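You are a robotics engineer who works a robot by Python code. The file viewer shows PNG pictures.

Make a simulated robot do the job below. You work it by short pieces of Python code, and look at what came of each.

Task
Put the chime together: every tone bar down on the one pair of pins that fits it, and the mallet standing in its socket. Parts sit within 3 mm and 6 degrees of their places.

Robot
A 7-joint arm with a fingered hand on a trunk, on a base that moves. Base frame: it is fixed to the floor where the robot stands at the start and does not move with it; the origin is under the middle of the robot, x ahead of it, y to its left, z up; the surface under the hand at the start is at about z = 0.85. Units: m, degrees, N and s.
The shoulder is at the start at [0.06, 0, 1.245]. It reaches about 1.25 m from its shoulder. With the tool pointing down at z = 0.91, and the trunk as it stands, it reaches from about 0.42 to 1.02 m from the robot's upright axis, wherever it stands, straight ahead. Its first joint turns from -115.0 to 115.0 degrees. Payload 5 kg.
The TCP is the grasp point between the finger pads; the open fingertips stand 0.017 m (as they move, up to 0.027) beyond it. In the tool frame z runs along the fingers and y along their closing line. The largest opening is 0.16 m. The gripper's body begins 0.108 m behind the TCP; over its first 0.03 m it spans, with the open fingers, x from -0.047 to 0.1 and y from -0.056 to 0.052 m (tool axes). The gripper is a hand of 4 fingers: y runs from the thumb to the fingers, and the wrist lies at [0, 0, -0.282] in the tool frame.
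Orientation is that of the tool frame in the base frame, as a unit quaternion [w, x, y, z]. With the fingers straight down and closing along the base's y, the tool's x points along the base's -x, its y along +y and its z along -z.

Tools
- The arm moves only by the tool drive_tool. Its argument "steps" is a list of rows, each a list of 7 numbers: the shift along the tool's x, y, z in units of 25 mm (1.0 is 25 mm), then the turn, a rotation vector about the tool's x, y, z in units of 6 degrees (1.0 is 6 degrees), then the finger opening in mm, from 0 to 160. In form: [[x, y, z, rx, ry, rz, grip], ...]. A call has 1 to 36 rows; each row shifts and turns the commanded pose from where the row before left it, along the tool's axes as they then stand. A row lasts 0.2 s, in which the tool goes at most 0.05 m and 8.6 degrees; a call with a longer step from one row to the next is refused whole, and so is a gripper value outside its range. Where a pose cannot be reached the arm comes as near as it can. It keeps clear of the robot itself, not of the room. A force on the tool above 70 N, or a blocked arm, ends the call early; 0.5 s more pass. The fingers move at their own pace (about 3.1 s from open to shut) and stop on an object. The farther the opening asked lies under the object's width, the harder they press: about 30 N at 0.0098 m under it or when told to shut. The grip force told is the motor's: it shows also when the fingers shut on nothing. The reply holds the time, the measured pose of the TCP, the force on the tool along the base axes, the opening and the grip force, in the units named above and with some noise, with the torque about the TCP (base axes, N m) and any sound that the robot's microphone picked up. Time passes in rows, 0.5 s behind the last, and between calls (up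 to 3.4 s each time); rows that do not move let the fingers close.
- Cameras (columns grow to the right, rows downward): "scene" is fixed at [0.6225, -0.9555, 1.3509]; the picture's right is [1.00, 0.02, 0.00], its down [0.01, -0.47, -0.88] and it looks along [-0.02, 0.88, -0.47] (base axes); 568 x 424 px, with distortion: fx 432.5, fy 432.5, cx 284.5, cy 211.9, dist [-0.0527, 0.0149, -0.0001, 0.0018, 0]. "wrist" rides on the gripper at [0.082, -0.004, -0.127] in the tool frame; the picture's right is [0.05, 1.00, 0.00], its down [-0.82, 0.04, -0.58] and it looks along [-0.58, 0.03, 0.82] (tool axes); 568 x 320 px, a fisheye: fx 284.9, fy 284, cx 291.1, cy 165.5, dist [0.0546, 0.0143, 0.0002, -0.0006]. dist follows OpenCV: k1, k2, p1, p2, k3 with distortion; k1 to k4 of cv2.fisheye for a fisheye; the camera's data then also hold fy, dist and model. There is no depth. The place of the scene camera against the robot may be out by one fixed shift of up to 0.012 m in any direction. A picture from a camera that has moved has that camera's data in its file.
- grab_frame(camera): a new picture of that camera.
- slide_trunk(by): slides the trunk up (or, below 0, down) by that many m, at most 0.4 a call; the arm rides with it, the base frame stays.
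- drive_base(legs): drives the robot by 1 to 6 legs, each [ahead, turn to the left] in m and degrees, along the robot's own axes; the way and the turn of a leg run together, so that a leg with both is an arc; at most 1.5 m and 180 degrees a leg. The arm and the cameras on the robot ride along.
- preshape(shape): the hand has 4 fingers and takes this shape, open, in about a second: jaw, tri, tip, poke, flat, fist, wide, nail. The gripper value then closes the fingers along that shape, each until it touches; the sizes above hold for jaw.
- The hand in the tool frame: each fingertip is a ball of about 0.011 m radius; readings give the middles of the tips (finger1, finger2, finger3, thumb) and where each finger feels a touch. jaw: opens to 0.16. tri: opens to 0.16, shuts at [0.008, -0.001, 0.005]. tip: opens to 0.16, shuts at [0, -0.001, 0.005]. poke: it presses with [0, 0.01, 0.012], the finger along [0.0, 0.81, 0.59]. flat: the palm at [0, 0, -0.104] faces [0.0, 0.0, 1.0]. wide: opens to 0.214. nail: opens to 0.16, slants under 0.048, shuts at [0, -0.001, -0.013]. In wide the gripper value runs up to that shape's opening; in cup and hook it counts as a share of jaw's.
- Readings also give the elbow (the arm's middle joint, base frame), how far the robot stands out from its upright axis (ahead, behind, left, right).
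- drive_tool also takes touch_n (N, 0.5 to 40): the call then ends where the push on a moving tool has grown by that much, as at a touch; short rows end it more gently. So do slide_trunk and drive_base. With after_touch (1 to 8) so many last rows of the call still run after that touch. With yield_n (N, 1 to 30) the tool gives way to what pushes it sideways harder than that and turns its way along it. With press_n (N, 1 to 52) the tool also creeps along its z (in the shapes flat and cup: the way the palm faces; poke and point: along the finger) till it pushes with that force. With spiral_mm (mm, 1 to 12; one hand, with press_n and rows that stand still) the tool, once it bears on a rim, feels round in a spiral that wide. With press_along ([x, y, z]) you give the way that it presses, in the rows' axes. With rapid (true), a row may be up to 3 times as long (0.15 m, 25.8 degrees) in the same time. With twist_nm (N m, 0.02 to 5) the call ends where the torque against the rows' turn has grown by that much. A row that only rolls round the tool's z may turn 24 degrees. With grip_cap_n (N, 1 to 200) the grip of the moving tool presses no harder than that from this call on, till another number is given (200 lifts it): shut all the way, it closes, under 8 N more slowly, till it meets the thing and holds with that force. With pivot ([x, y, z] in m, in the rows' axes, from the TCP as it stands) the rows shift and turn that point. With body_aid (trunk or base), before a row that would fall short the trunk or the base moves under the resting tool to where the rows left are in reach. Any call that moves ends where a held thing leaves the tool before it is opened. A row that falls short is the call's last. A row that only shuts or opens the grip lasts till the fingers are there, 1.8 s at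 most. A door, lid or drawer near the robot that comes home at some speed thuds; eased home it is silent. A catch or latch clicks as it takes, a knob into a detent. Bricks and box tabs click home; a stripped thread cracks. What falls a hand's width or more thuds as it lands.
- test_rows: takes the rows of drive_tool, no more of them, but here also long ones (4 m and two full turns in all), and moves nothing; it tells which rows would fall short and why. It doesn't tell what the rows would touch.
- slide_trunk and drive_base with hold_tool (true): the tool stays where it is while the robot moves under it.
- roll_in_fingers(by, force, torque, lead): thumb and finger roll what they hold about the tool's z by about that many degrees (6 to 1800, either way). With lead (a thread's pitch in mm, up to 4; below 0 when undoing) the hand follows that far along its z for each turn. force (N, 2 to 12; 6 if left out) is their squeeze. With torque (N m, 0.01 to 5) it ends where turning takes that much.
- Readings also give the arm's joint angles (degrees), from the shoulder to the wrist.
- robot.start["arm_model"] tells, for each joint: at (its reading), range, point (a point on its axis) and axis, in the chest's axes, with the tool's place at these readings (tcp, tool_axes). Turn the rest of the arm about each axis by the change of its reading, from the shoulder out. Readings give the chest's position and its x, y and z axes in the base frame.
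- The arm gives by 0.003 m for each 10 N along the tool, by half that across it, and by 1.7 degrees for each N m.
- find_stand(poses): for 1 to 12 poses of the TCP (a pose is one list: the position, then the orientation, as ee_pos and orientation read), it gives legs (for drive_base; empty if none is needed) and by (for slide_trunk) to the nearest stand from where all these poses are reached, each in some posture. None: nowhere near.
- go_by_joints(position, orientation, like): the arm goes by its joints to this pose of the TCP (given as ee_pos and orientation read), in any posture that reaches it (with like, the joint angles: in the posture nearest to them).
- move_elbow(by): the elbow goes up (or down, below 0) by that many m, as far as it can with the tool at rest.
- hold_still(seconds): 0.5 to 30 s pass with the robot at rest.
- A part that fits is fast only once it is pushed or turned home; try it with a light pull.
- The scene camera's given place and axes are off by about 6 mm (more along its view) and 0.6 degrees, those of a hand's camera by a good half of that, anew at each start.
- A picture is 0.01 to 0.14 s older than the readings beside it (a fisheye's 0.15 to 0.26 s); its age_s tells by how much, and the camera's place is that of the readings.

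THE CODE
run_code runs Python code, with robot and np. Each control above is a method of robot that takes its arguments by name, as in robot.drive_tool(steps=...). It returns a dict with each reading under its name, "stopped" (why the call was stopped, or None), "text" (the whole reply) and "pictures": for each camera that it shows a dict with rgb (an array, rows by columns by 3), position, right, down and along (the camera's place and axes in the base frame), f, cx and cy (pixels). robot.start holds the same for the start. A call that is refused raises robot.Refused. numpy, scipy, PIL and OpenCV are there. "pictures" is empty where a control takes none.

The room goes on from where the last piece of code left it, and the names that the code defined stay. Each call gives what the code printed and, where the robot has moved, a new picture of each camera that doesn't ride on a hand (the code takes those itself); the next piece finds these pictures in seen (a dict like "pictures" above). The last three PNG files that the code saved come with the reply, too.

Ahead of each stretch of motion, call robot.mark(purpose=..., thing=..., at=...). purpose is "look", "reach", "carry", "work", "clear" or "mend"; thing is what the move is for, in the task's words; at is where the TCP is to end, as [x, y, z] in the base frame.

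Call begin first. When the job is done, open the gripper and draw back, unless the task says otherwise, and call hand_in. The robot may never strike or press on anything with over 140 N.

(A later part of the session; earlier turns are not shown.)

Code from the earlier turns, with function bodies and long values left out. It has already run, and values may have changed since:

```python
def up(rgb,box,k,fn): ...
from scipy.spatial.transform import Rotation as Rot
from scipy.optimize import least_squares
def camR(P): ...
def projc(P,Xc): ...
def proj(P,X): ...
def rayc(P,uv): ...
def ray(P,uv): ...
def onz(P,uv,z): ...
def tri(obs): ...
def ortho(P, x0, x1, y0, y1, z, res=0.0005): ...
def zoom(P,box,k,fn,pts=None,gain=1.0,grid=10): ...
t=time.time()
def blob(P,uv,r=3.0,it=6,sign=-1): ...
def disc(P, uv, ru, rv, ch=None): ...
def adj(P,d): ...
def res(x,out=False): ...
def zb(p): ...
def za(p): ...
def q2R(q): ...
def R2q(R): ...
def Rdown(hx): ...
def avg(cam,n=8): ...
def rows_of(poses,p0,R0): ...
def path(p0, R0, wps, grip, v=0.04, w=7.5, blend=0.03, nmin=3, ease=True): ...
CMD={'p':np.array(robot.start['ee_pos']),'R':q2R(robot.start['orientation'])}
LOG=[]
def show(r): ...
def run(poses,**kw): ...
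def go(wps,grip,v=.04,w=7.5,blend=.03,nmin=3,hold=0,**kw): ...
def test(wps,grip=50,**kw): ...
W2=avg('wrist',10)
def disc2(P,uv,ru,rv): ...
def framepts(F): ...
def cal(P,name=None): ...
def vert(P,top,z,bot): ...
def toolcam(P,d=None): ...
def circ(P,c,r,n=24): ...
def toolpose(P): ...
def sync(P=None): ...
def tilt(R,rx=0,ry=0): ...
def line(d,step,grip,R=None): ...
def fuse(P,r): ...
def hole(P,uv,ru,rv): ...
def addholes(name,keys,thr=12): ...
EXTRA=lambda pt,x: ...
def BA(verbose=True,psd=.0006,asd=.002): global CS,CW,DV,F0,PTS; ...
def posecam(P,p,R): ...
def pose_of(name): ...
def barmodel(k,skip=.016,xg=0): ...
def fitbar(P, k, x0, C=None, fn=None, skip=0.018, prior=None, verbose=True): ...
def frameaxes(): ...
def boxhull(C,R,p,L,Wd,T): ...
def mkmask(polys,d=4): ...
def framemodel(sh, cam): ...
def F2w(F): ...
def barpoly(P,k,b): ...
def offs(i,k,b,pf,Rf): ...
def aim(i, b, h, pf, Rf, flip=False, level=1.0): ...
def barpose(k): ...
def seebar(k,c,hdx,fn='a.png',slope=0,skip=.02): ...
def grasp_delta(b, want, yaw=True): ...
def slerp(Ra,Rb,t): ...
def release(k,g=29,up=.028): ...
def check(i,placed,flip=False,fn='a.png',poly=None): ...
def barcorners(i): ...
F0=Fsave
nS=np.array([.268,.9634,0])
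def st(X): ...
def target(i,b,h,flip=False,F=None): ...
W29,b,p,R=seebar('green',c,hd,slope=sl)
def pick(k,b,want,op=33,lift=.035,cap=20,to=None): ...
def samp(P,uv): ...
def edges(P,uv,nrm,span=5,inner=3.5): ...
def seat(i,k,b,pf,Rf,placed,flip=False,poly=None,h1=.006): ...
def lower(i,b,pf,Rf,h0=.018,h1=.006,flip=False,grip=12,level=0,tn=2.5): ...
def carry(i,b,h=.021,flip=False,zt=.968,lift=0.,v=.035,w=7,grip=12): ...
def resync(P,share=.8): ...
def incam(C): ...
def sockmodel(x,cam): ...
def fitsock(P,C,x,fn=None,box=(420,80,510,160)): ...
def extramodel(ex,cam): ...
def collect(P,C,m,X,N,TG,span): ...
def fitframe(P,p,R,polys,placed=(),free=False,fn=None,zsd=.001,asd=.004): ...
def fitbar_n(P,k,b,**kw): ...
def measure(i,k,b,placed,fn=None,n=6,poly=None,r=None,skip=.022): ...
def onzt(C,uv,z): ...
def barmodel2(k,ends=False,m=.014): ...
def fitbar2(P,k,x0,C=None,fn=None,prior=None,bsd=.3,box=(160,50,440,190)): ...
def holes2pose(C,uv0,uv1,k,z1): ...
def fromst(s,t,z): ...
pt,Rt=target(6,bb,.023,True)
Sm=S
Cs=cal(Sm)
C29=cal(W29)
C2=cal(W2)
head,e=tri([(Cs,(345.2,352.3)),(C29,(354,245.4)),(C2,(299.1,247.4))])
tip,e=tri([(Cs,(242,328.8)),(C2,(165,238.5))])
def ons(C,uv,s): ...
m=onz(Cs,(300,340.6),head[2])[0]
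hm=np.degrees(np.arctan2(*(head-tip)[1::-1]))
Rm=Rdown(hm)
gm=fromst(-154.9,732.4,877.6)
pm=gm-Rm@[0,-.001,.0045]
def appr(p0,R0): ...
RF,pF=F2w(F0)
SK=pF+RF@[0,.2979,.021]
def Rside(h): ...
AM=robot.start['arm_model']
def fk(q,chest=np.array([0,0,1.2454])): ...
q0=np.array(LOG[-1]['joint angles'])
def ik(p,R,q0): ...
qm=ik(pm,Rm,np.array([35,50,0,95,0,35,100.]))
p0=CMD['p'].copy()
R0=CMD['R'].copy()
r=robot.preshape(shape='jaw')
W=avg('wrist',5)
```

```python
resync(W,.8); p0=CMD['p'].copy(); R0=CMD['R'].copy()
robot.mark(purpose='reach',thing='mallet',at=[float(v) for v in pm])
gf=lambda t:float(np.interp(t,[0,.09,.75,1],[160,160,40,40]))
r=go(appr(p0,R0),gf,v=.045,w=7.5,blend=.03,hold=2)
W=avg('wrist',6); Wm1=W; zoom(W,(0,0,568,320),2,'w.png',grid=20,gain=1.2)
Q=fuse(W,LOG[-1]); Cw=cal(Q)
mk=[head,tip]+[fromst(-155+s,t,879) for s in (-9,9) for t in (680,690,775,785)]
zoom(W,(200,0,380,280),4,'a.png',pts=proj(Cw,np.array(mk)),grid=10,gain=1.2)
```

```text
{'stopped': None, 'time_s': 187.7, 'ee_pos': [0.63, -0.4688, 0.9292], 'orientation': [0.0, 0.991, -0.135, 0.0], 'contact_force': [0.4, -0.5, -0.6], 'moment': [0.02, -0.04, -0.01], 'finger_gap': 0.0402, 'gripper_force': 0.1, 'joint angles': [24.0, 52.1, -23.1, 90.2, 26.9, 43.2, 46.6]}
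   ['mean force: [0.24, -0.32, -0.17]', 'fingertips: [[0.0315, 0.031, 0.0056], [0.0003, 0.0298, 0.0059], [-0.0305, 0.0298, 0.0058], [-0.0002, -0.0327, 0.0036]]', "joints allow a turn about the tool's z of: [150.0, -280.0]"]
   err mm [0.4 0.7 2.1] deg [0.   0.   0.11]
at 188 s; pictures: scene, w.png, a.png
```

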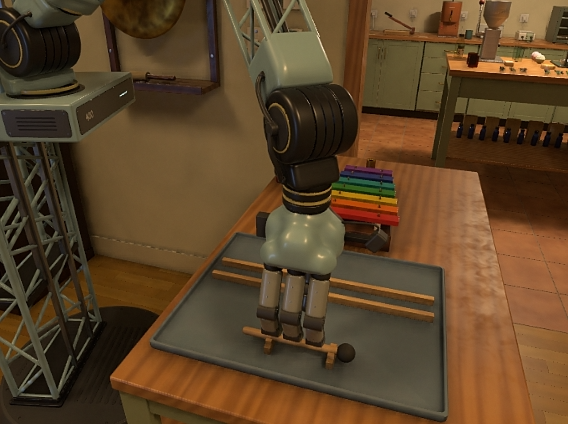

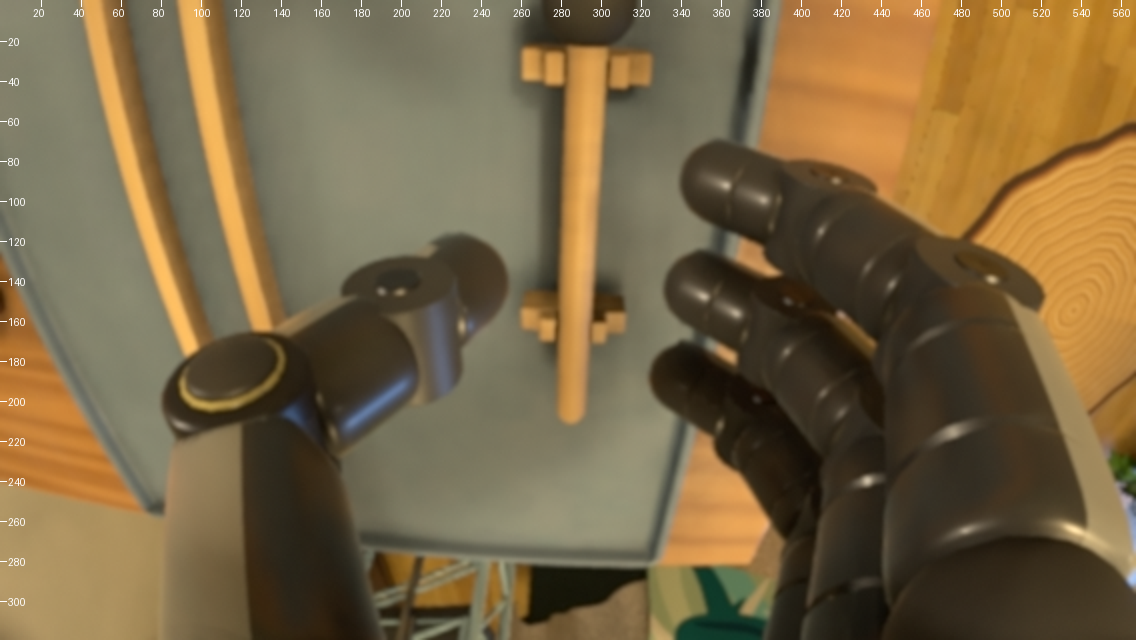

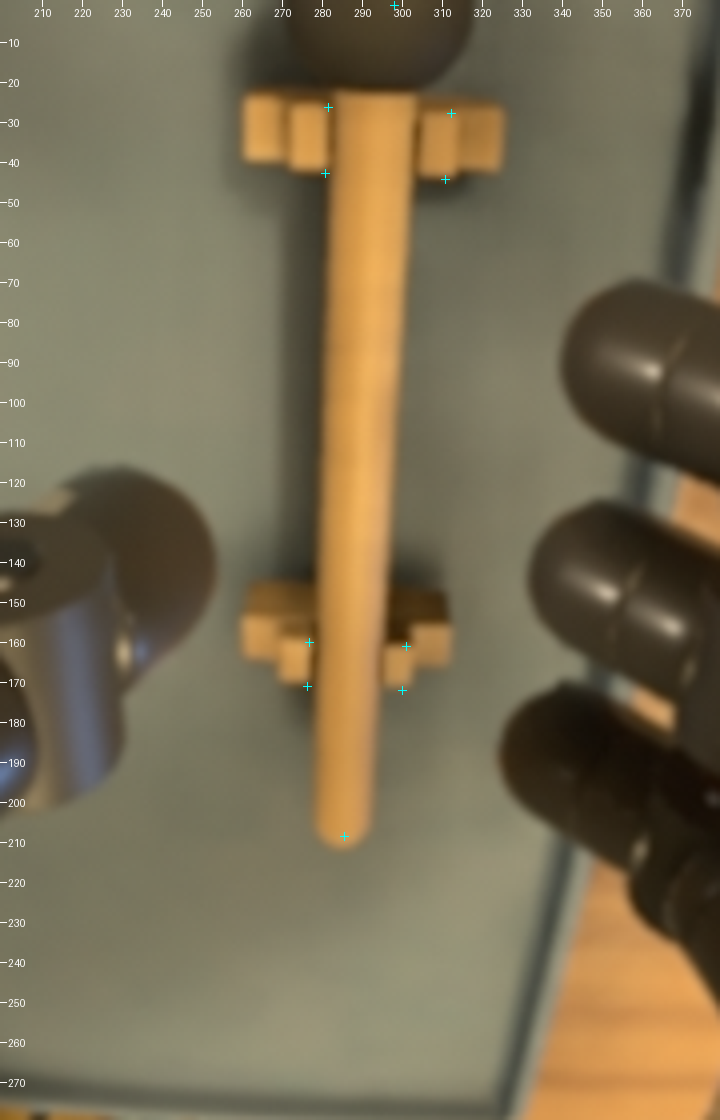

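```python
p,R=toolpose(Q); print(p)
def linecentre(P,pts,hw):
    out=[]
    for (u,v),w in zip(pts,hw):
        uv=np.array([[u-w,v],[u+w,v]],float); nn=np.array([[-1.,0],[1,0]]); o,s_=edges(P,uv,nn,3.); e=uv+nn*o[:,None]; out.append(e)
    return np.array(out)
vs=np.r_[np.arange(55,136,10),np.arange(180,201,10)]
E=linecentre(W,[(np.interp(v,[24,140,205],[293.3,287.5,285]),v) for v in vs],[np.interp(v,[24,140,205],[10.3,9,7]) for v in vs])
Xs=onz(Cw,E.mean(1),.8777); Xt=(Xs-p)@R; print((Xt*1e3).round(1))
print('dia',[round(float(np.linalg.norm(X-Cw['position'])*np.arccos(ray(Cw,e[0])[0]@ray(Cw,e[1])[0])*1e3),1) for X,e in zip(Xs,E)])
cf=np.polyfit(Xt[:,0],Xt[:,1],1); print(cf,np.degrees(cf[0]))
for uv in [(276.5,42.3),(309,44),(276.5,25),(309,27),(273.5,159),(299,160),(273,170),(298.5,171)]: print(uv,((onz(Cw,uv,.879)[0]-p)@R*1e3).round(1))
for uv in [(265,39.7),(320,42.2),(265,153.5),(307,155.5)]: print('blk',uv,((onz(Cw,uv,.8725)[0]-p)@R*1e3).round(1))
for uv in [(265,145.3),(305,147.3)]: print('foot',uv,((onz(Cw,uv,.8567)[0]-p)@R*1e3).round(1))
```

```text
[ 0.6304 -0.4693  0.9295]
[[ 34.3  -2.4  51.8]
 [ 27.9  -2.3  51.8]
 [ 21.3  -2.2  51.8]
 [ 14.6  -2.2  51.8]
 [  7.7  -2.2  51.8]
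 [  0.6  -2.3  51.8]
 [ -6.8  -2.1  51.8]
 [-14.4  -2.1  51.8]
 [-22.3  -1.9  51.8]
 [-62.5  -1.8  51.7]
 [-72.7  -1.4  51.7]
 [-83.6  -1.4  51.7]]
dia [11.4, 11.1, 11.1, 11.1, 11.2, 11.0, 11.1, 11.0, 11.1, 10.7, 10.2, 10.2]
[-0.0079 -0.0021] -0.45230616794128836
(276.5, 42.3) [ 42.  -12.   50.6]
(309, 44) [42.   7.4 50.5]
(276.5, 25) [ 52.4 -12.3  50.6]
(309, 27) [52.3  6.7 50.6]
(273.5, 159) [-42.3 -11.9  50.4]
(299, 160) [-42.2   6.9  50.4]
(273, 170) [-52.3 -12.1  50.4]
(298.5, 171) [-52.3   7.2  50.4]
blk (265, 39.7) [ 42.2 -19.4  57.1]
blk (320, 42.2) [42.4 14.6 57. ]
blk (265, 153.5) [-42.  -18.7  56.9]
blk (307, 155.5) [-42.2  13.1  56.9]
foot (265, 145.3) [-44.4 -19.9  72.7]
foot (305, 147.3) [-44.6  12.4  72.7]
at 188 s; pictures: none, as the robot has not moved
```

```python
d=R@np.array([-.0004,-.0009,.0472]); p0=CMD['p'].copy(); R1=CMD['R']@Rot.from_rotvec([0,0,np.radians(-.45)]).as_matrix()
pg=p0+d; a=p0+d*[1,1,0]
robot.mark(purpose='reach',thing='mallet',at=[float(v) for v in pg])
ps=[(a+[0,0,d[2]*s],R1,float(np.interp(s,[0,.6],[40,30]))) for s in (.06,.16,.27,.38,.49,.6,.7,.8,.88,.94,.98,1,1,1)]
r=run(ps,touch_n=3); print(r.get('touch'))
W=avg('wrist',5); Wm2=W; Q=fuse(W,LOG[-1]); Cw=cal(Q); p,R=toolpose(Q); print(p)
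zoom(W,(200,0,400,290),4,'a.png',grid=10,gain=1.3)
S=avg('scene',4); zoom(S,(230,300,370,380),8,'s.png',grid=10,gain=1.3)
```

```text
{'stopped': None, 'time_s': 190.7, 'ee_pos': [0.629, -0.4695, 0.8817], 'orientation': [0.0, 0.991, -0.131, 0.0], 'contact_force': [0.5, 0.2, 0.3], 'moment': [0.0, 0.01, -0.02], 'finger_gap': 0.0305, 'gripper_force': 0.0, 'joint angles': [25.1, 55.8, -21.4, 89.6, 28.0, 39.9, 45.3]}
   ['mean force: [-0.54, -0.23, -0.07]', 'fingertips: [[0.0294, 0.0253, 0.0056], [0.0001, 0.025, 0.0067], [-0.0296, 0.0261, 0.0059], [0.0004, -0.0279, 0.0044]]', "joints allow a turn about the tool's z of: [150.0, -280.0]"]
   err mm [-0.5 -1.   1.8] deg [0.   0.   0.11]
None
[ 0.6296 -0.4691  0.8829]
at 191 s; pictures: scene, a.png, s.png
```

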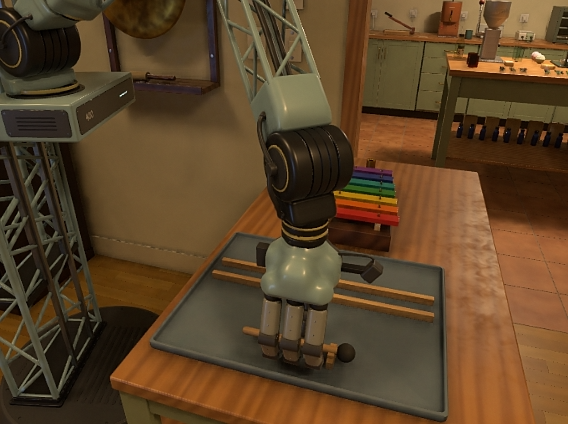

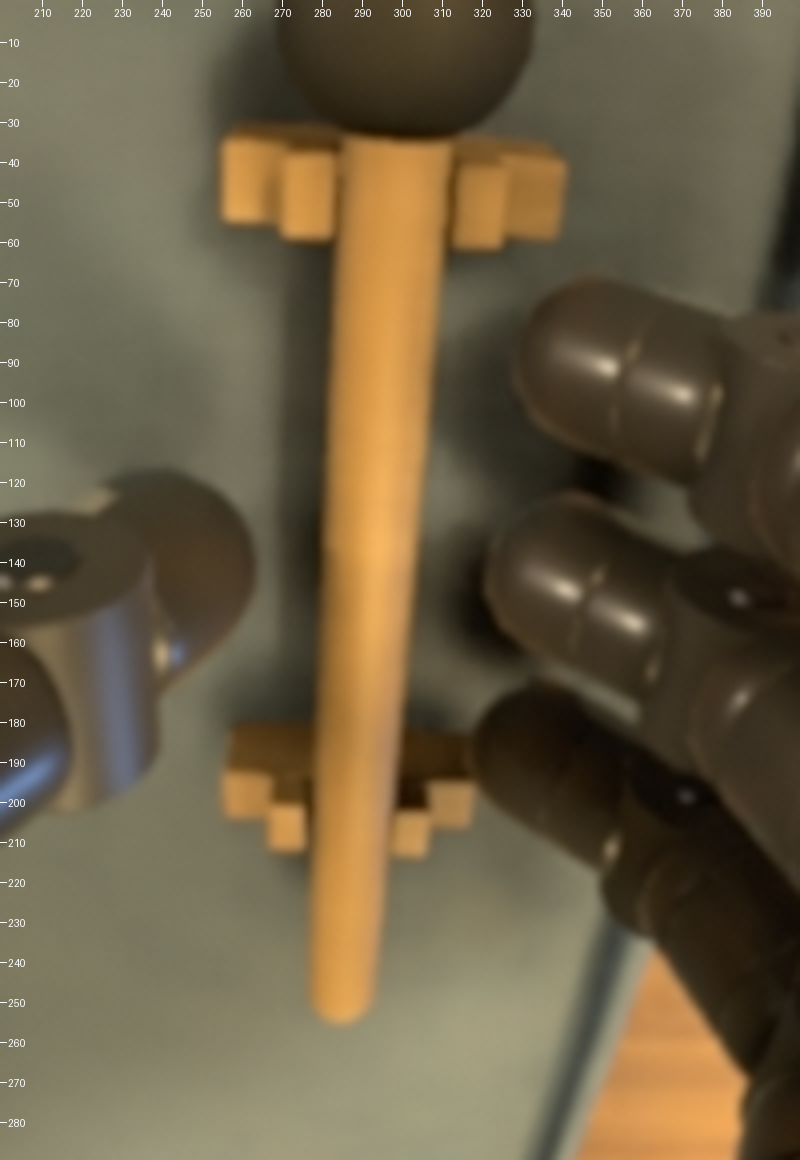

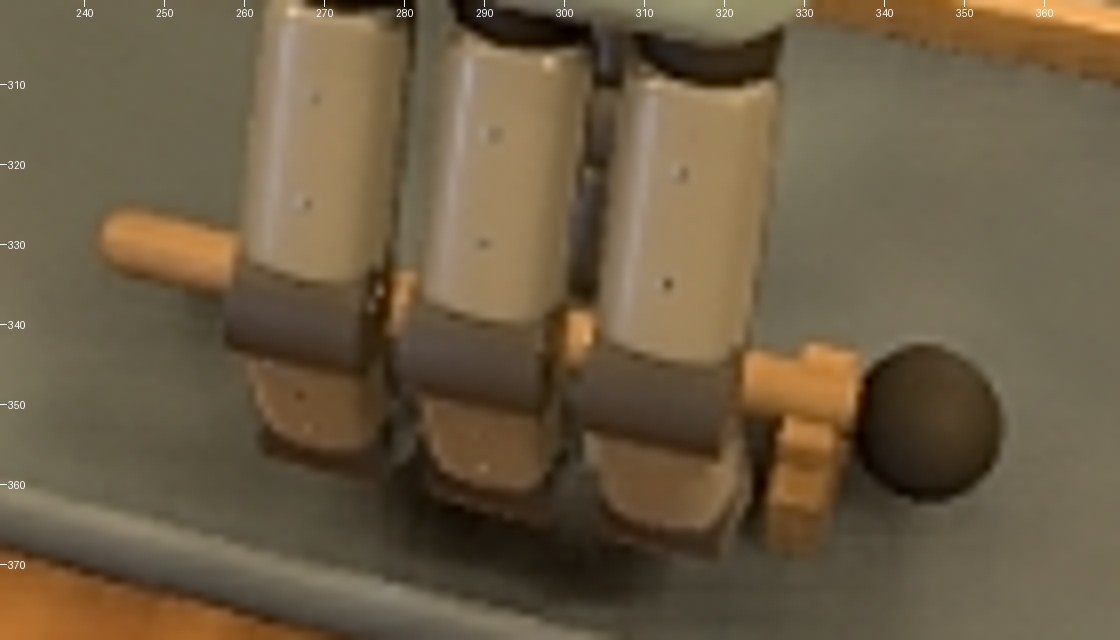

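```python
C1=cal(fuse(Wm1,LOG[-2])); C2_=Cw
for a_,b_ in [((276.5,42.3),(276,59.3)),((309,44),(319,61.5)),((273,170),(270.7,212)),((298.5,171),(302,213.5)),((273.5,159),(271.3,200.5))]:
    X,e=tri([(C1,a_),(C2_,b_)]); print(X.round(4),((X-p)@R*1e3).round(1),e)
vs=np.r_[np.arange(70,176,12),np.arange(220,246,8)]
E=linecentre(W,[(np.interp(v,[35,140,245],[298.3,291.7,285]),v) for v in vs],[np.interp(v,[35,140,245],[13.8,11.7,7.7]) for v in vs])
Xs=onz(Cw,E.mean(1),.8777); Xt=(Xs-p)@R; print((Xt*1e3).round(1))
print('dia',[round(float(np.linalg.norm(X-Cw['position'])*np.arccos(ray(Cw,e[0])[0]@ray(Cw,e[1])[0])*1e3),2) for X,e in zip(Xs,E)])
# tip sphere centre by triangulation
X,e=tri([(C1,(285,204.6)),(C2_,(284.7,247.6)),(Cs,(245.7,329.6))]); print('tip centre',X,((X-p)@R*1e3).round(1),e)
```

```text
[ 0.6735 -0.4695  0.8761] [ 42.4 -11.    6.8] [array([1.42, 0.02]), array([-1.88, -0.03])]
[ 0.6707 -0.4882  0.8861] [44.6  7.8 -3.2] [array([ 1.15, -0.67]), array([-1.57,  0.89])]
[ 0.5814 -0.4437  0.8765] [-53.2 -12.    6.3] [array([0.9 , 0.02]), array([-1.09, -0.03])]
[ 0.5776 -0.463   0.8783] [-51.8   7.6   4.5] [array([ 1.13, -0.13]), array([-1.37,  0.15])]
[ 0.5918 -0.4468  0.8775] [-42.3 -11.6   5.3] [array([0.95, 0.02]), array([-1.15, -0.03])]
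[[ 38.2  -0.5   5.2]
 [ 32.4  -0.6   5.2]
 [ 26.4  -0.5   5.2]
 [ 20.1  -0.6   5.2]
 [ 13.6  -0.6   5.2]
 [  6.8  -0.6   5.2]
 [ -0.3  -0.2   5.2]
 [ -7.8  -0.2   5.1]
 [-15.7  -0.3   5.1]
 [-58.7  -0.7   5.1]
 [-66.4  -0.6   5.1]
 [-74.6  -0.7   5.1]
 [-83.3  -0.8   5.1]]
dia [11.35, 11.26, 11.17, 11.41, 11.05, 10.97, 10.25, 10.15, 10.18, 10.77, 10.85, 10.62, 10.08]
tip centre [ 0.5461 -0.445   0.8779] [-86.9  -1.6   4.9] [array([ 1.  , -0.69]), array([-0.63, -0.32]), array([-0.28, -0.51])]
at 191 s; pictures: none, as the robot has not moved
```

```python
p0=CMD['p'].copy(); R0=CMD['R'].copy()
r=run([(p0,R0,0)]*2,grip_cap_n=15); print(r.get('touch'))
ok=r.get('touch') and r['touch'][3] and sum(t is not None for t in r['touch'][:3])>=2 and r['gripper_force']>8 and .007<r['finger_gap']<.014
print(ok)
if ok:
    robot.mark(purpose='carry',thing='mallet',at=[float(v) for v in SK+[0,0,.06]])
    r=run([(p0+[0,0,d],R0,0) for d in (.002,.006,.013,.022,.031,.038,.041)]); print(r.get('touch'))
W=avg('wrist',6); Wm3=W
zoom(W,(200,0,400,290),4,'a.png',grid=10,gain=1.3)
S=avg('scene',4); Sm3=S; zoom(S,(220,270,380,380),7,'s.png',grid=10,gain=1.3)
```

```text
{'stopped': None, 'time_s': 192.3, 'ee_pos': [0.629, -0.4691, 0.8817], 'orientation': [0.0, 0.991, -0.13, 0.0], 'contact_force': [-0.2, 0.6, 0.7], 'moment': [0.01, 0.03, 0.02], 'finger_gap': 0.0087, 'gripper_force': 14.8, 'joint angles': [25.1, 55.8, -21.4, 89.6, 28.0, 39.9, 45.3]}
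   ['mean force: [0.1, 0.31, -0.1]', 'fingertips: [[0.0306, 0.0153, 0.006], [0.0, 0.0135, 0.0058], [-0.0298, 0.0144, 0.0058], [-0.0007, -0.0163, 0.0038]]', 'touch: [[0.0296, 0.0058, 0.0048], [0.0002, 0.006, 0.0049], [-0.0303, 0.0053, 0.0066], [0.0, -0.0068, 0.0047]]', "joints allow a turn about the tool's z of: [150.0, -280.0]"]
   err mm [-0.5 -0.6  1.8] deg [0.   0.   0.22]
[[0.0296, 0.0058, 0.0048], [0.0002, 0.006, 0.0049], [-0.0303, 0.0053, 0.0066], [0.0, -0.0068, 0.0047]]
True
{'stopped': None, 'time_s': 194.4, 'ee_pos': [0.6305, -0.4698, 0.9223], 'orientation': [0.0, 0.991, -0.131, 0.0], 'contact_force': [0.3, 0.3, -0.4], 'moment': [0.02, -0.01, 0.03], 'finger_gap': 0.0073, 'gripper_force': 15.0, 'joint angles': [24.2, 52.5, -22.7, 90.3, 26.8, 42.6, 46.1]}
   ['fingertips: [[0.0306, 0.0153, 0.006], [0.0001, 0.0146, 0.0067], [-0.0298, 0.0144, 0.0058], [-0.0002, -0.0144, 0.0046]]', 'touch: [[0.0306, 0.0073, 0.0058], [0.0001, 0.0061, 0.0059], [-0.0299, 0.0052, 0.0064], [0.0005, -0.0056, 0.0053]]', "joints allow a turn about the tool's z of: [150.0, -280.0]"]
   err mm [ 1.  -1.3  1.4] deg [0.   0.   0.11]
[[0.0306, 0.0073, 0.0058], [0.0001, 0.0061, 0.0059], [-0.0299, 0.0052, 0.0064], [0.0005, -0.0056, 0.0053]]
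at 194 s; pictures: scene, a.png, s.png
```

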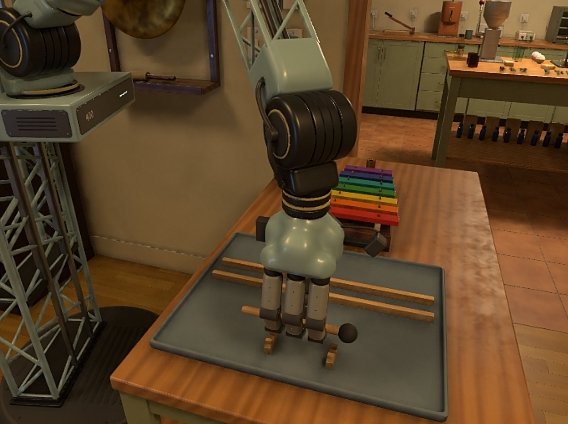

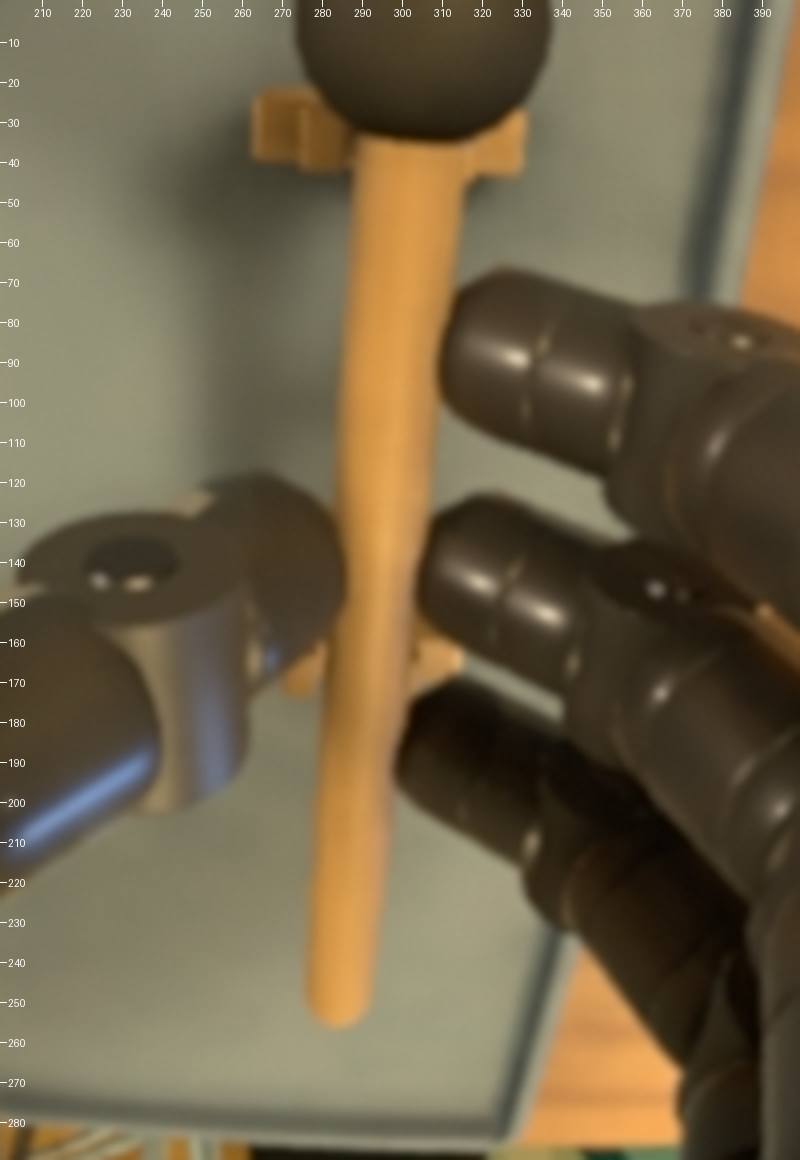

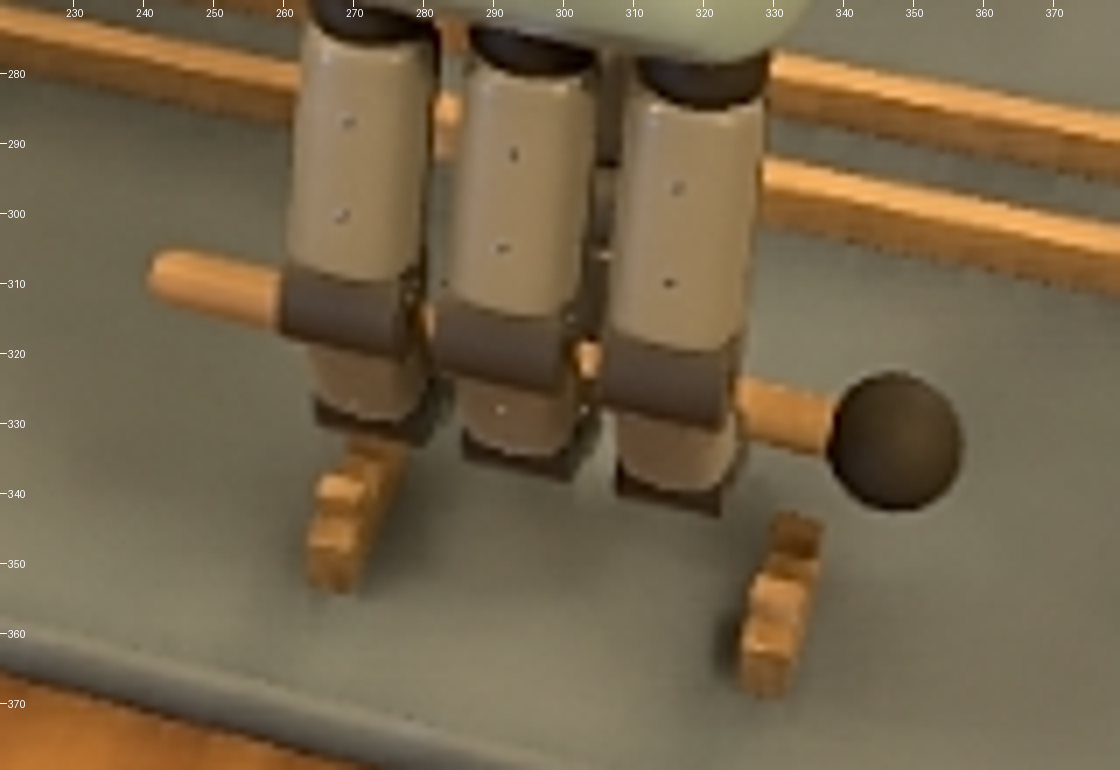

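```python
Ct=toolcam(W)
vs=np.r_[45,52,60,68,112,120,172,215,222,230,238]
E=linecentre(W,[(np.interp(v,[35,140,245],[302.8,294,284]),v) for v in vs],[np.interp(v,[35,140,245],[13.8,11.7,7.7]) for v in vs])
Xt=onzt(Ct,E.mean(1),.0052); print((Xt*1e3).round(1)); cf=np.polyfit(Xt[:,0],Xt[:,1],1); print(cf,np.degrees(cf[0]))
print('tip centre',onzt(Ct,(283.8,248.7),.0052)*1e3)
Q=fuse(W,LOG[-1]); p,R=toolpose(Q); Cs3=cal(Sm3)
for uw,us in [((283.8,248.7),(244.3,309.1))]:
    X,e=tri([(cal(Q),uw),(Cs3,us)]); print(((X-p)@R*1e3).round(1),e)
d=ray(Cs3,(347.4,332.5))[0]; o_=(Cs3['position']-p)@R; d=d@R; t=(cf[1]+cf[0]*.068-o_[1])/d[1]; print('head',((o_+d*t)*1e3).round(1))
mt=np.array([-.0925,cf[1]-cf[0]*.0925,.005]); mh=np.array([.0685,cf[1]+cf[0]*.0685,.0052])
def mtarget(h,hd=9):
    ex=(mh-mt)/np.linalg.norm(mh-mt); ez=np.array([0,0,1.]); ez-=ex*(ez@ex); ez/=np.linalg.norm(ez); B=np.c_[ex,np.cross(ez,ex),ez]
    Rt=Rside(hd)@B.T; return SK+[0,0,h]-Rt@mt,Rt
pt,Rt=mtarget(.012); print(pt)
q0=np.array(LOG[-1]['joint angles']); q1=ik(pt+[0,0,.035],Rt,np.array([-11,50,0,120,0,-80,92.])); print(q1.round(1))
for s in np.linspace(0,1,11):
    a,B,pts=fk(q0+(q1-q0)*s); print(round(s,1),a.round(3),'tip',(a+B@mt).round(3),'z',B[:,2].round(2),'y',B[:,1].round(2),'wrist',pts[5].round(3))
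```

```text
[[ 50.    1.4   5.2]
 [ 46.8   1.3   5.2]
 [ 43.1   1.3   5.2]
 [ 39.3   1.    5.2]
 [ 16.9   0.7   5.2]
 [  nan   nan   nan]
 [  nan   nan   nan]
 [-54.1  -0.5   5.2]
 [-60.7  -0.8   5.2]
 [-68.5  -0.9   5.2]
 [-76.9  -1.    5.2]]
Traceback (most recent call last):
  File "code100", line 4, in <module>
    Xt=onzt(Ct,E.mean(1),.0052); print((Xt*1e3).round(1)); cf=np.polyfit(Xt[:,0],Xt[:,1],1); print(cf,np.degrees(cf[0]))
                                                              ~~~~~~~~~~^^^^^^^^^^^^^^^^^^^
numpy.linalg.LinAlgError: SVD did not converge in Linear Least Squares
at 194 s; pictures: none, as the robot has not moved
```

```python
Xt=Xt[np.isfinite(Xt).all(1)]; cf=np.polyfit(Xt[:,0],Xt[:,1],1); print(cf,np.degrees(cf[0]))
print('tip centre',onzt(Ct,(283.8,248.7),.0052)*1e3)
Q=fuse(W,LOG[-1]); p,R=toolpose(Q); Cs3=cal(Sm3)
for uw,us in [((283.8,248.7),(244.3,309.1))]:
    X,e=tri([(cal(Q),uw),(Cs3,us)]); print(((X-p)@R*1e3).round(1),e)
d=ray(Cs3,(347.4,332.5))[0]; o_=(Cs3['position']-p)@R; d=d@R; t=(cf[1]+cf[0]*.068-o_[1])/d[1]; print('head',((o_+d*t)*1e3).round(1))
mt=np.array([-.0925,cf[1]-cf[0]*.0925,.005]); mh=np.array([.0685,cf[1]+cf[0]*.0685,.0052])
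def mtarget(h,hd=9):
    ex=(mh-mt)/np.linalg.norm(mh-mt); ez=np.array([0,0,1.]); ez-=ex*(ez@ex); ez/=np.linalg.norm(ez); B=np.c_[ex,np.cross(ez,ex),ez]
    Rt=Rside(hd)@B.T; return SK+[0,0,h]-Rt@mt,Rt
pt,Rt=mtarget(.012); print(pt)
q0=np.array(LOG[-1]['joint angles']); q1=ik(pt+[0,0,.035],Rt,np.array([-11,50,0,120,0,-80,92.])); print(q1.round(1))
for s in np.linspace(0,1,11):
    a,B,pts=fk(q0+(q1-q0)*s); print(round(s,1),a.round(3),'tip',(a+B@mt).round(3),'z',B[:,2].round(2),'y',B[:,1].round(2),'wrist',pts[5].round(3))
```

```text
[0.0189 0.0004] 1.0830978828319011
tip centre [[-88.9983  -1.7379   5.2   ]]
[-88.2  -1.5   5.2] [array([ 0.36, -0.69]), array([-0.15, -0.35])]
head [68.1  1.7  6. ]
[0.8196 0.16   1.0334]
[-13.3  51.3   0.3 124.3   4.5 -85.6  88.4]
0.0 [ 0.629 -0.47   0.923] tip [ 0.54  -0.444  0.918] z [ 0. -0. -1.] y [-0.26 -0.97  0.  ] wrist [ 0.629 -0.469  1.205]
0.1 [ 0.672 -0.446  0.905] tip [ 0.583 -0.425  0.889] z [ 0.08 -0.13 -0.99] y [-0.23 -0.97  0.11] wrist [ 0.65  -0.408  1.183]
0.2 [ 0.717 -0.414  0.894] tip [ 0.629 -0.399  0.868] z [ 0.19 -0.24 -0.95] y [-0.21 -0.96  0.2 ] wrist [ 0.664 -0.345  1.162]
0.3 [ 0.761 -0.371  0.892] tip [ 0.677 -0.364  0.854] z [ 0.32 -0.32 -0.89] y [-0.19 -0.94  0.27] wrist [ 0.671 -0.282  1.143]
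0.4 [ 0.802 -0.318  0.897] tip [ 0.724 -0.318  0.847] z [ 0.46 -0.36 -0.81] y [-0.18 -0.93  0.31] wrist [ 0.672 -0.218  1.127]
0.5 [ 0.837 -0.253  0.911] tip [ 0.768 -0.261  0.849] z [ 0.61 -0.35 -0.71] y [-0.17 -0.93  0.32] wrist [ 0.666 -0.155  1.112]
0.6 [ 0.862 -0.178  0.931] tip [ 0.806 -0.192  0.859] z [ 0.74 -0.3  -0.6 ] y [-0.14 -0.94  0.3 ] wrist [ 0.653 -0.094  1.099]
0.7 [ 0.875 -0.096  0.957] tip [ 0.833 -0.112  0.876] z [ 0.86 -0.22 -0.46] y [-0.1  -0.96  0.26] wrist [ 0.633 -0.035  1.088]
0.8 [ 0.873 -0.009  0.99 ] tip [ 0.847 -0.024  0.902] z [ 0.94 -0.1  -0.32] y [-0.04 -0.98  0.19] wrist [0.608 0.02  1.079]
0.9 [0.855 0.078 1.027] tip [0.845 0.068 0.935] z [ 0.99  0.03 -0.16] y [ 0.04 -0.99  0.11] wrist [0.577 0.07  1.073]
1.0 [0.82  0.16  1.068] tip [0.825 0.16  0.976] z [0.99 0.16 0.  ] y [ 0.16 -0.99  0.02] wrist [0.541 0.116 1.068]
at 194 s; pictures: none, as the robot has not moved
```

```python
mt=np.array([-.0940,-.0016,.0052]); mh=np.array([.0681,.0017,.0056])
pt,Rt=mtarget(.016); resync(W,.7); p0=CMD['p'].copy(); R0=CMD['R'].copy()
def mpath(n=24,hi=.022):
    top=pt+[0,0,hi]; wps=[]
    for s in np.linspace(0,1,11)[1:]:
        a=p0+(top-p0)*s; a[2]=p0[2]+(top[2]-p0[2])*(1-(1-s)**1.7)
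        B=fk(q0+(q1-q0)*s)[1]; dB=Rot.from_matrix(fk(q1)[1].T@Rt).as_rotvec()*s+Rot.from_matrix(fk(q0)[1].T@R0).as_rotvec()*(1-s)
        wps.append((a,B@Rot.from_rotvec(dB).as_matrix()))
    wps.append((pt,Rt)); return path(p0,R0,wps,0,v=.034,w=5.5,blend=.022)
ps=mpath(); print(len(ps)); q=q0.copy()
for a,B,g in ps:
    q=ik(a,B,q); print(a.round(3),'tip',(a+B@mt).round(3),q.round(0))
print(robot.test_rows(steps=rows_of(ps,p0,R0))['text'])
```

```text
24
[ 0.633 -0.459  0.926] tip [ 0.542 -0.434  0.919] [ 23.  52. -23.  92.  27.  41.  46.]
[ 0.639 -0.438  0.933] tip [ 0.549 -0.414  0.923] [ 20.  49. -23.  96.  27.  36.  47.]
[ 0.648 -0.408  0.944] tip [ 0.558 -0.386  0.929] [ 16.  47. -24. 101.  27.  30.  49.]
[ 0.657 -0.378  0.954] tip [ 0.567 -0.359  0.934] [ 12.  44. -24. 106.  28.  24.  50.]
[ 0.666 -0.348  0.964] tip [ 0.577 -0.332  0.938] [  8.  42. -24. 110.  28.  18.  51.]
[ 0.675 -0.318  0.974] tip [ 0.588 -0.305  0.942] [  5.  40. -24. 114.  29.  11.  52.]
[ 0.684 -0.288  0.983] tip [ 0.599 -0.278  0.945] [  1.  38. -24. 117.  30.   5.  53.]
[ 0.694 -0.257  0.992] tip [ 0.61  -0.252  0.948] [ -1.  36. -22. 120.  30.  -2.  53.]
[ 0.703 -0.226  1.   ] tip [ 0.623 -0.225  0.951] [ -2.  35. -19. 123.  30.  -9.  55.]
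[ 0.712 -0.196  1.008] tip [ 0.636 -0.198  0.953] [ -3.  34. -16. 126.  29. -15.  56.]
[ 0.721 -0.165  1.016] tip [ 0.65  -0.171  0.954] [ -4.  34. -13. 128.  28. -22.  59.]
[ 0.731 -0.134  1.023] tip [ 0.665 -0.143  0.956] [ -4.  34. -10. 129.  26. -29.  62.]
[ 0.74  -0.103  1.029] tip [ 0.681 -0.115  0.957] [ -5.  34.  -8. 131.  24. -36.  65.]
[ 0.749 -0.072  1.035] tip [ 0.697 -0.086  0.959] [ -6.  35.  -6. 132.  22. -42.  67.]
[ 0.758 -0.042  1.041] tip [ 0.713 -0.058  0.96 ] [ -6.  36.  -4. 132.  20. -49.  70.]
[ 0.767 -0.013  1.045] tip [ 0.729 -0.029  0.961] [ -7.  38.  -2. 133.  18. -55.  73.]
[0.776 0.016 1.049] tip [0.745 0.    0.962] [ -8.  40.  -1. 132.  16. -61.  75.]
[0.784 0.044 1.053] tip [0.761 0.029 0.963] [ -8.  42.   0. 132.  14. -66.  77.]
[0.793 0.071 1.056] tip [0.776 0.059 0.964] [ -9.  44.   1. 130.  11. -72.  79.]
[0.801 0.098 1.058] tip [0.791 0.089 0.965] [ -9.  46.   2. 129.   9. -77.  81.]
[0.809 0.124 1.059] tip [0.806 0.119 0.965] [ -9.  49.   3. 127.   7. -81.  83.]
[0.816 0.15  1.059] tip [0.819 0.148 0.965] [-10.  51.   4. 125.   4. -85.  85.]
[0.819 0.16  1.049] tip [0.825 0.16  0.955] [-10.  54.   4. 123.   3. -87.  86.]
[0.819 0.16  1.039] tip [0.825 0.16  0.945] [-10.  55.   4. 123.   3. -88.  86.]
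every row is in reach
fingertips at the last pose, as now bent (base frame): [[0.827, 0.147, 1.067], [0.827, 0.146, 1.037], [0.827, 0.146, 1.007], [0.821, 0.175, 1.036]]
at 194 s; pictures: scene
```

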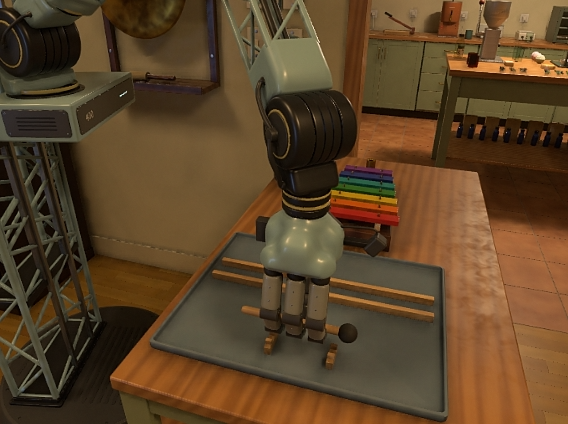

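```python
zoom(Sm3,(240,90,400,290),5,'s.png',grid=10,gain=1.5)
zoom(Sm3,(265,145,335,195),14,'a.png',grid=10,gain=1.3)
def ony(C,uv,y=0):
    d=ray(C,uv)[0]@R; o_=(C['position']-p)@R; return o_+d*(y-o_[1])/d[1]
for uv in [(256,218),(256,238),(264,232),(272,215),(265,120),(280,190)]: print(uv,(ony(Cs3,uv)*1e3).round(0))
```

```text
(256, 218) [ -65.    0. -155.]
(256, 238) [ -66.   -0. -124.]
(264, 232) [ -54.    0. -136.]
(272, 215) [ -43.    0. -163.]
(265, 120) [ -51.   -0. -287.]
(280, 190) [ -33.    0. -200.]
at 194 s; pictures: s.png, a.png
```

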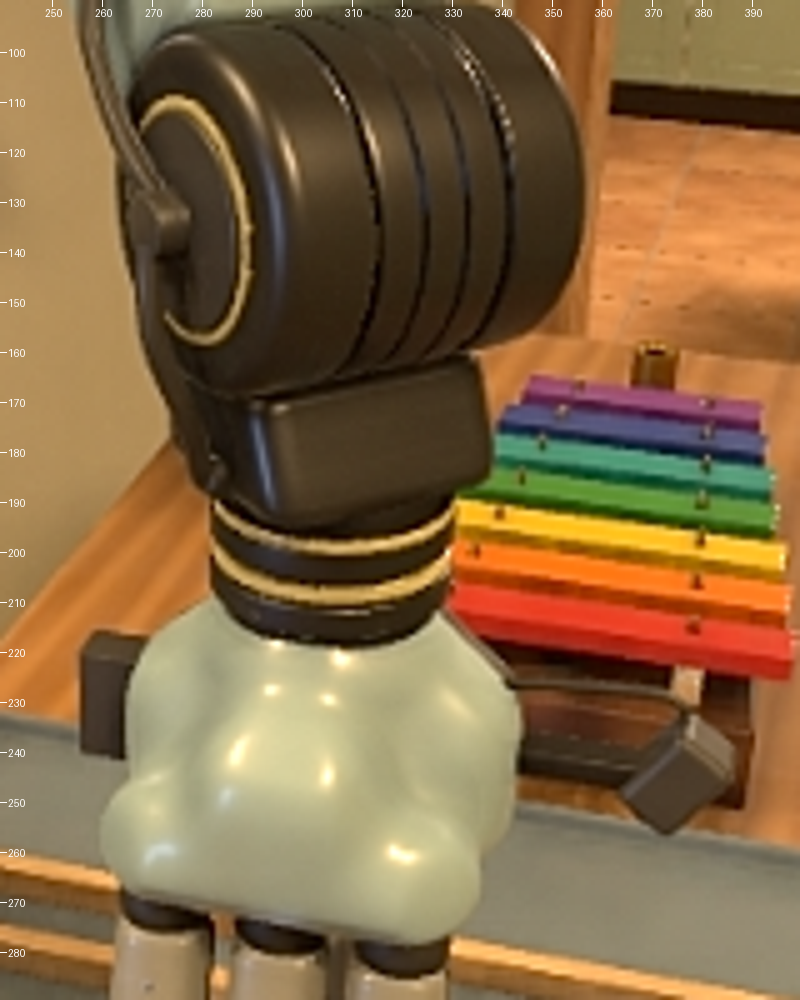

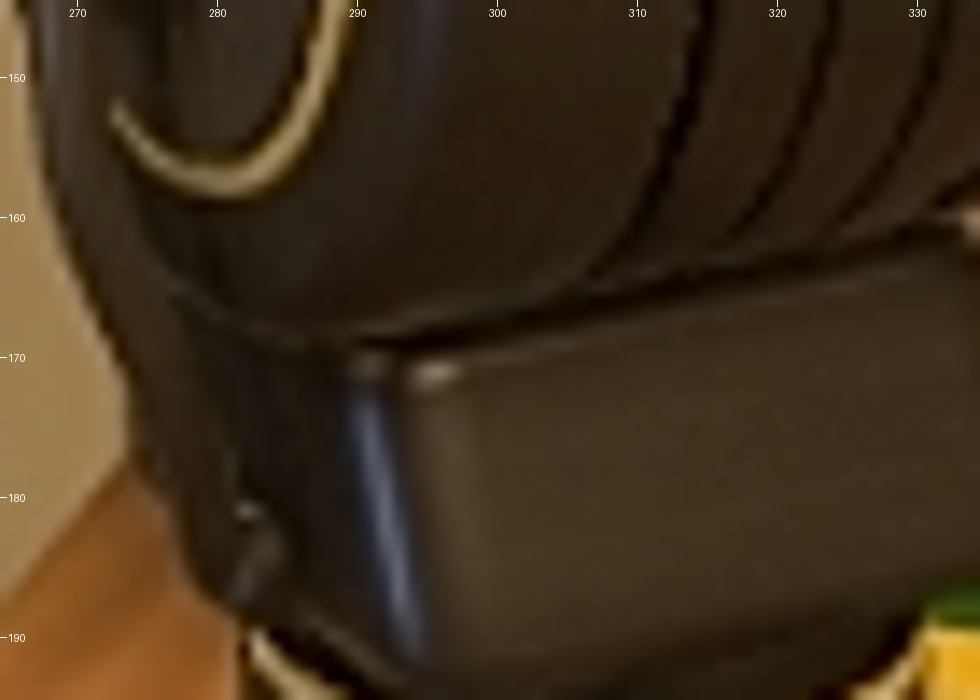

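```python
ps=mpath(hi=.032); ps+=[ps[-1]]*3
print(len(ps),robot.test_rows(steps=rows_of(ps,p0,R0))['text'])
robot.mark(purpose='carry',thing='mallet',at=[float(v) for v in mtarget(-.035)[0]])
r=run(ps); print(r.get('touch'))
W=avg('wrist',8); Wm4=W; S=avg('scene',10); Sm4=S
zoom(W,(0,0,568,320),2,'w.png',grid=20,gain=1.3)
zoom(W,(220,170,350,320),7,'a.png',grid=10,gain=1.5)
zoom(S,(330,80,410,190),9,'s.png',grid=10,gain=1.3)
```

```text
27 every row is in reach
fingertips at the last pose, as now bent (base frame): [[0.827, 0.147, 1.067], [0.827, 0.146, 1.037], [0.827, 0.146, 1.007], [0.82, 0.175, 1.037]]
{'stopped': None, 'time_s': 199.9, 'ee_pos': [0.8177, 0.1606, 1.0357], 'orientation': [-0.046, 0.704, 0.065, 0.705], 'contact_force': [-0.3, 0.3, -0.2], 'moment': [0.01, 0.04, 0.0], 'finger_gap': 0.0068, 'gripper_force': 15.4, 'joint angles': [-9.0, 55.4, 5.0, 122.8, 2.8, -88.3, 84.2]}
   ['mean force: [0.09, -0.18, -0.09]', 'fingertips: [[0.0306, 0.0153, 0.006], [-0.0003, 0.0132, 0.0059], [-0.0298, 0.0144, 0.0058], [-0.0002, -0.0144, 0.0046]]', 'touch: [[0.0302, 0.0062, 0.006], [-0.0001, 0.0062, 0.0056], [-0.0298, 0.0047, 0.0058], [-0.0003, -0.0055, 0.0054]]', "joints allow a turn about the tool's z of: [160.0, -250.0]"]
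   err mm [-1.6  0.8 -3.2] deg [-0.4   0.12  0.01]
[[0.0302, 0.0062, 0.006], [-0.0001, 0.0062, 0.0056], [-0.0298, 0.0047, 0.0058], [-0.0003, -0.0055, 0.0054]]
at 200 s; pictures: scene, w.png, a.png, s.png
```

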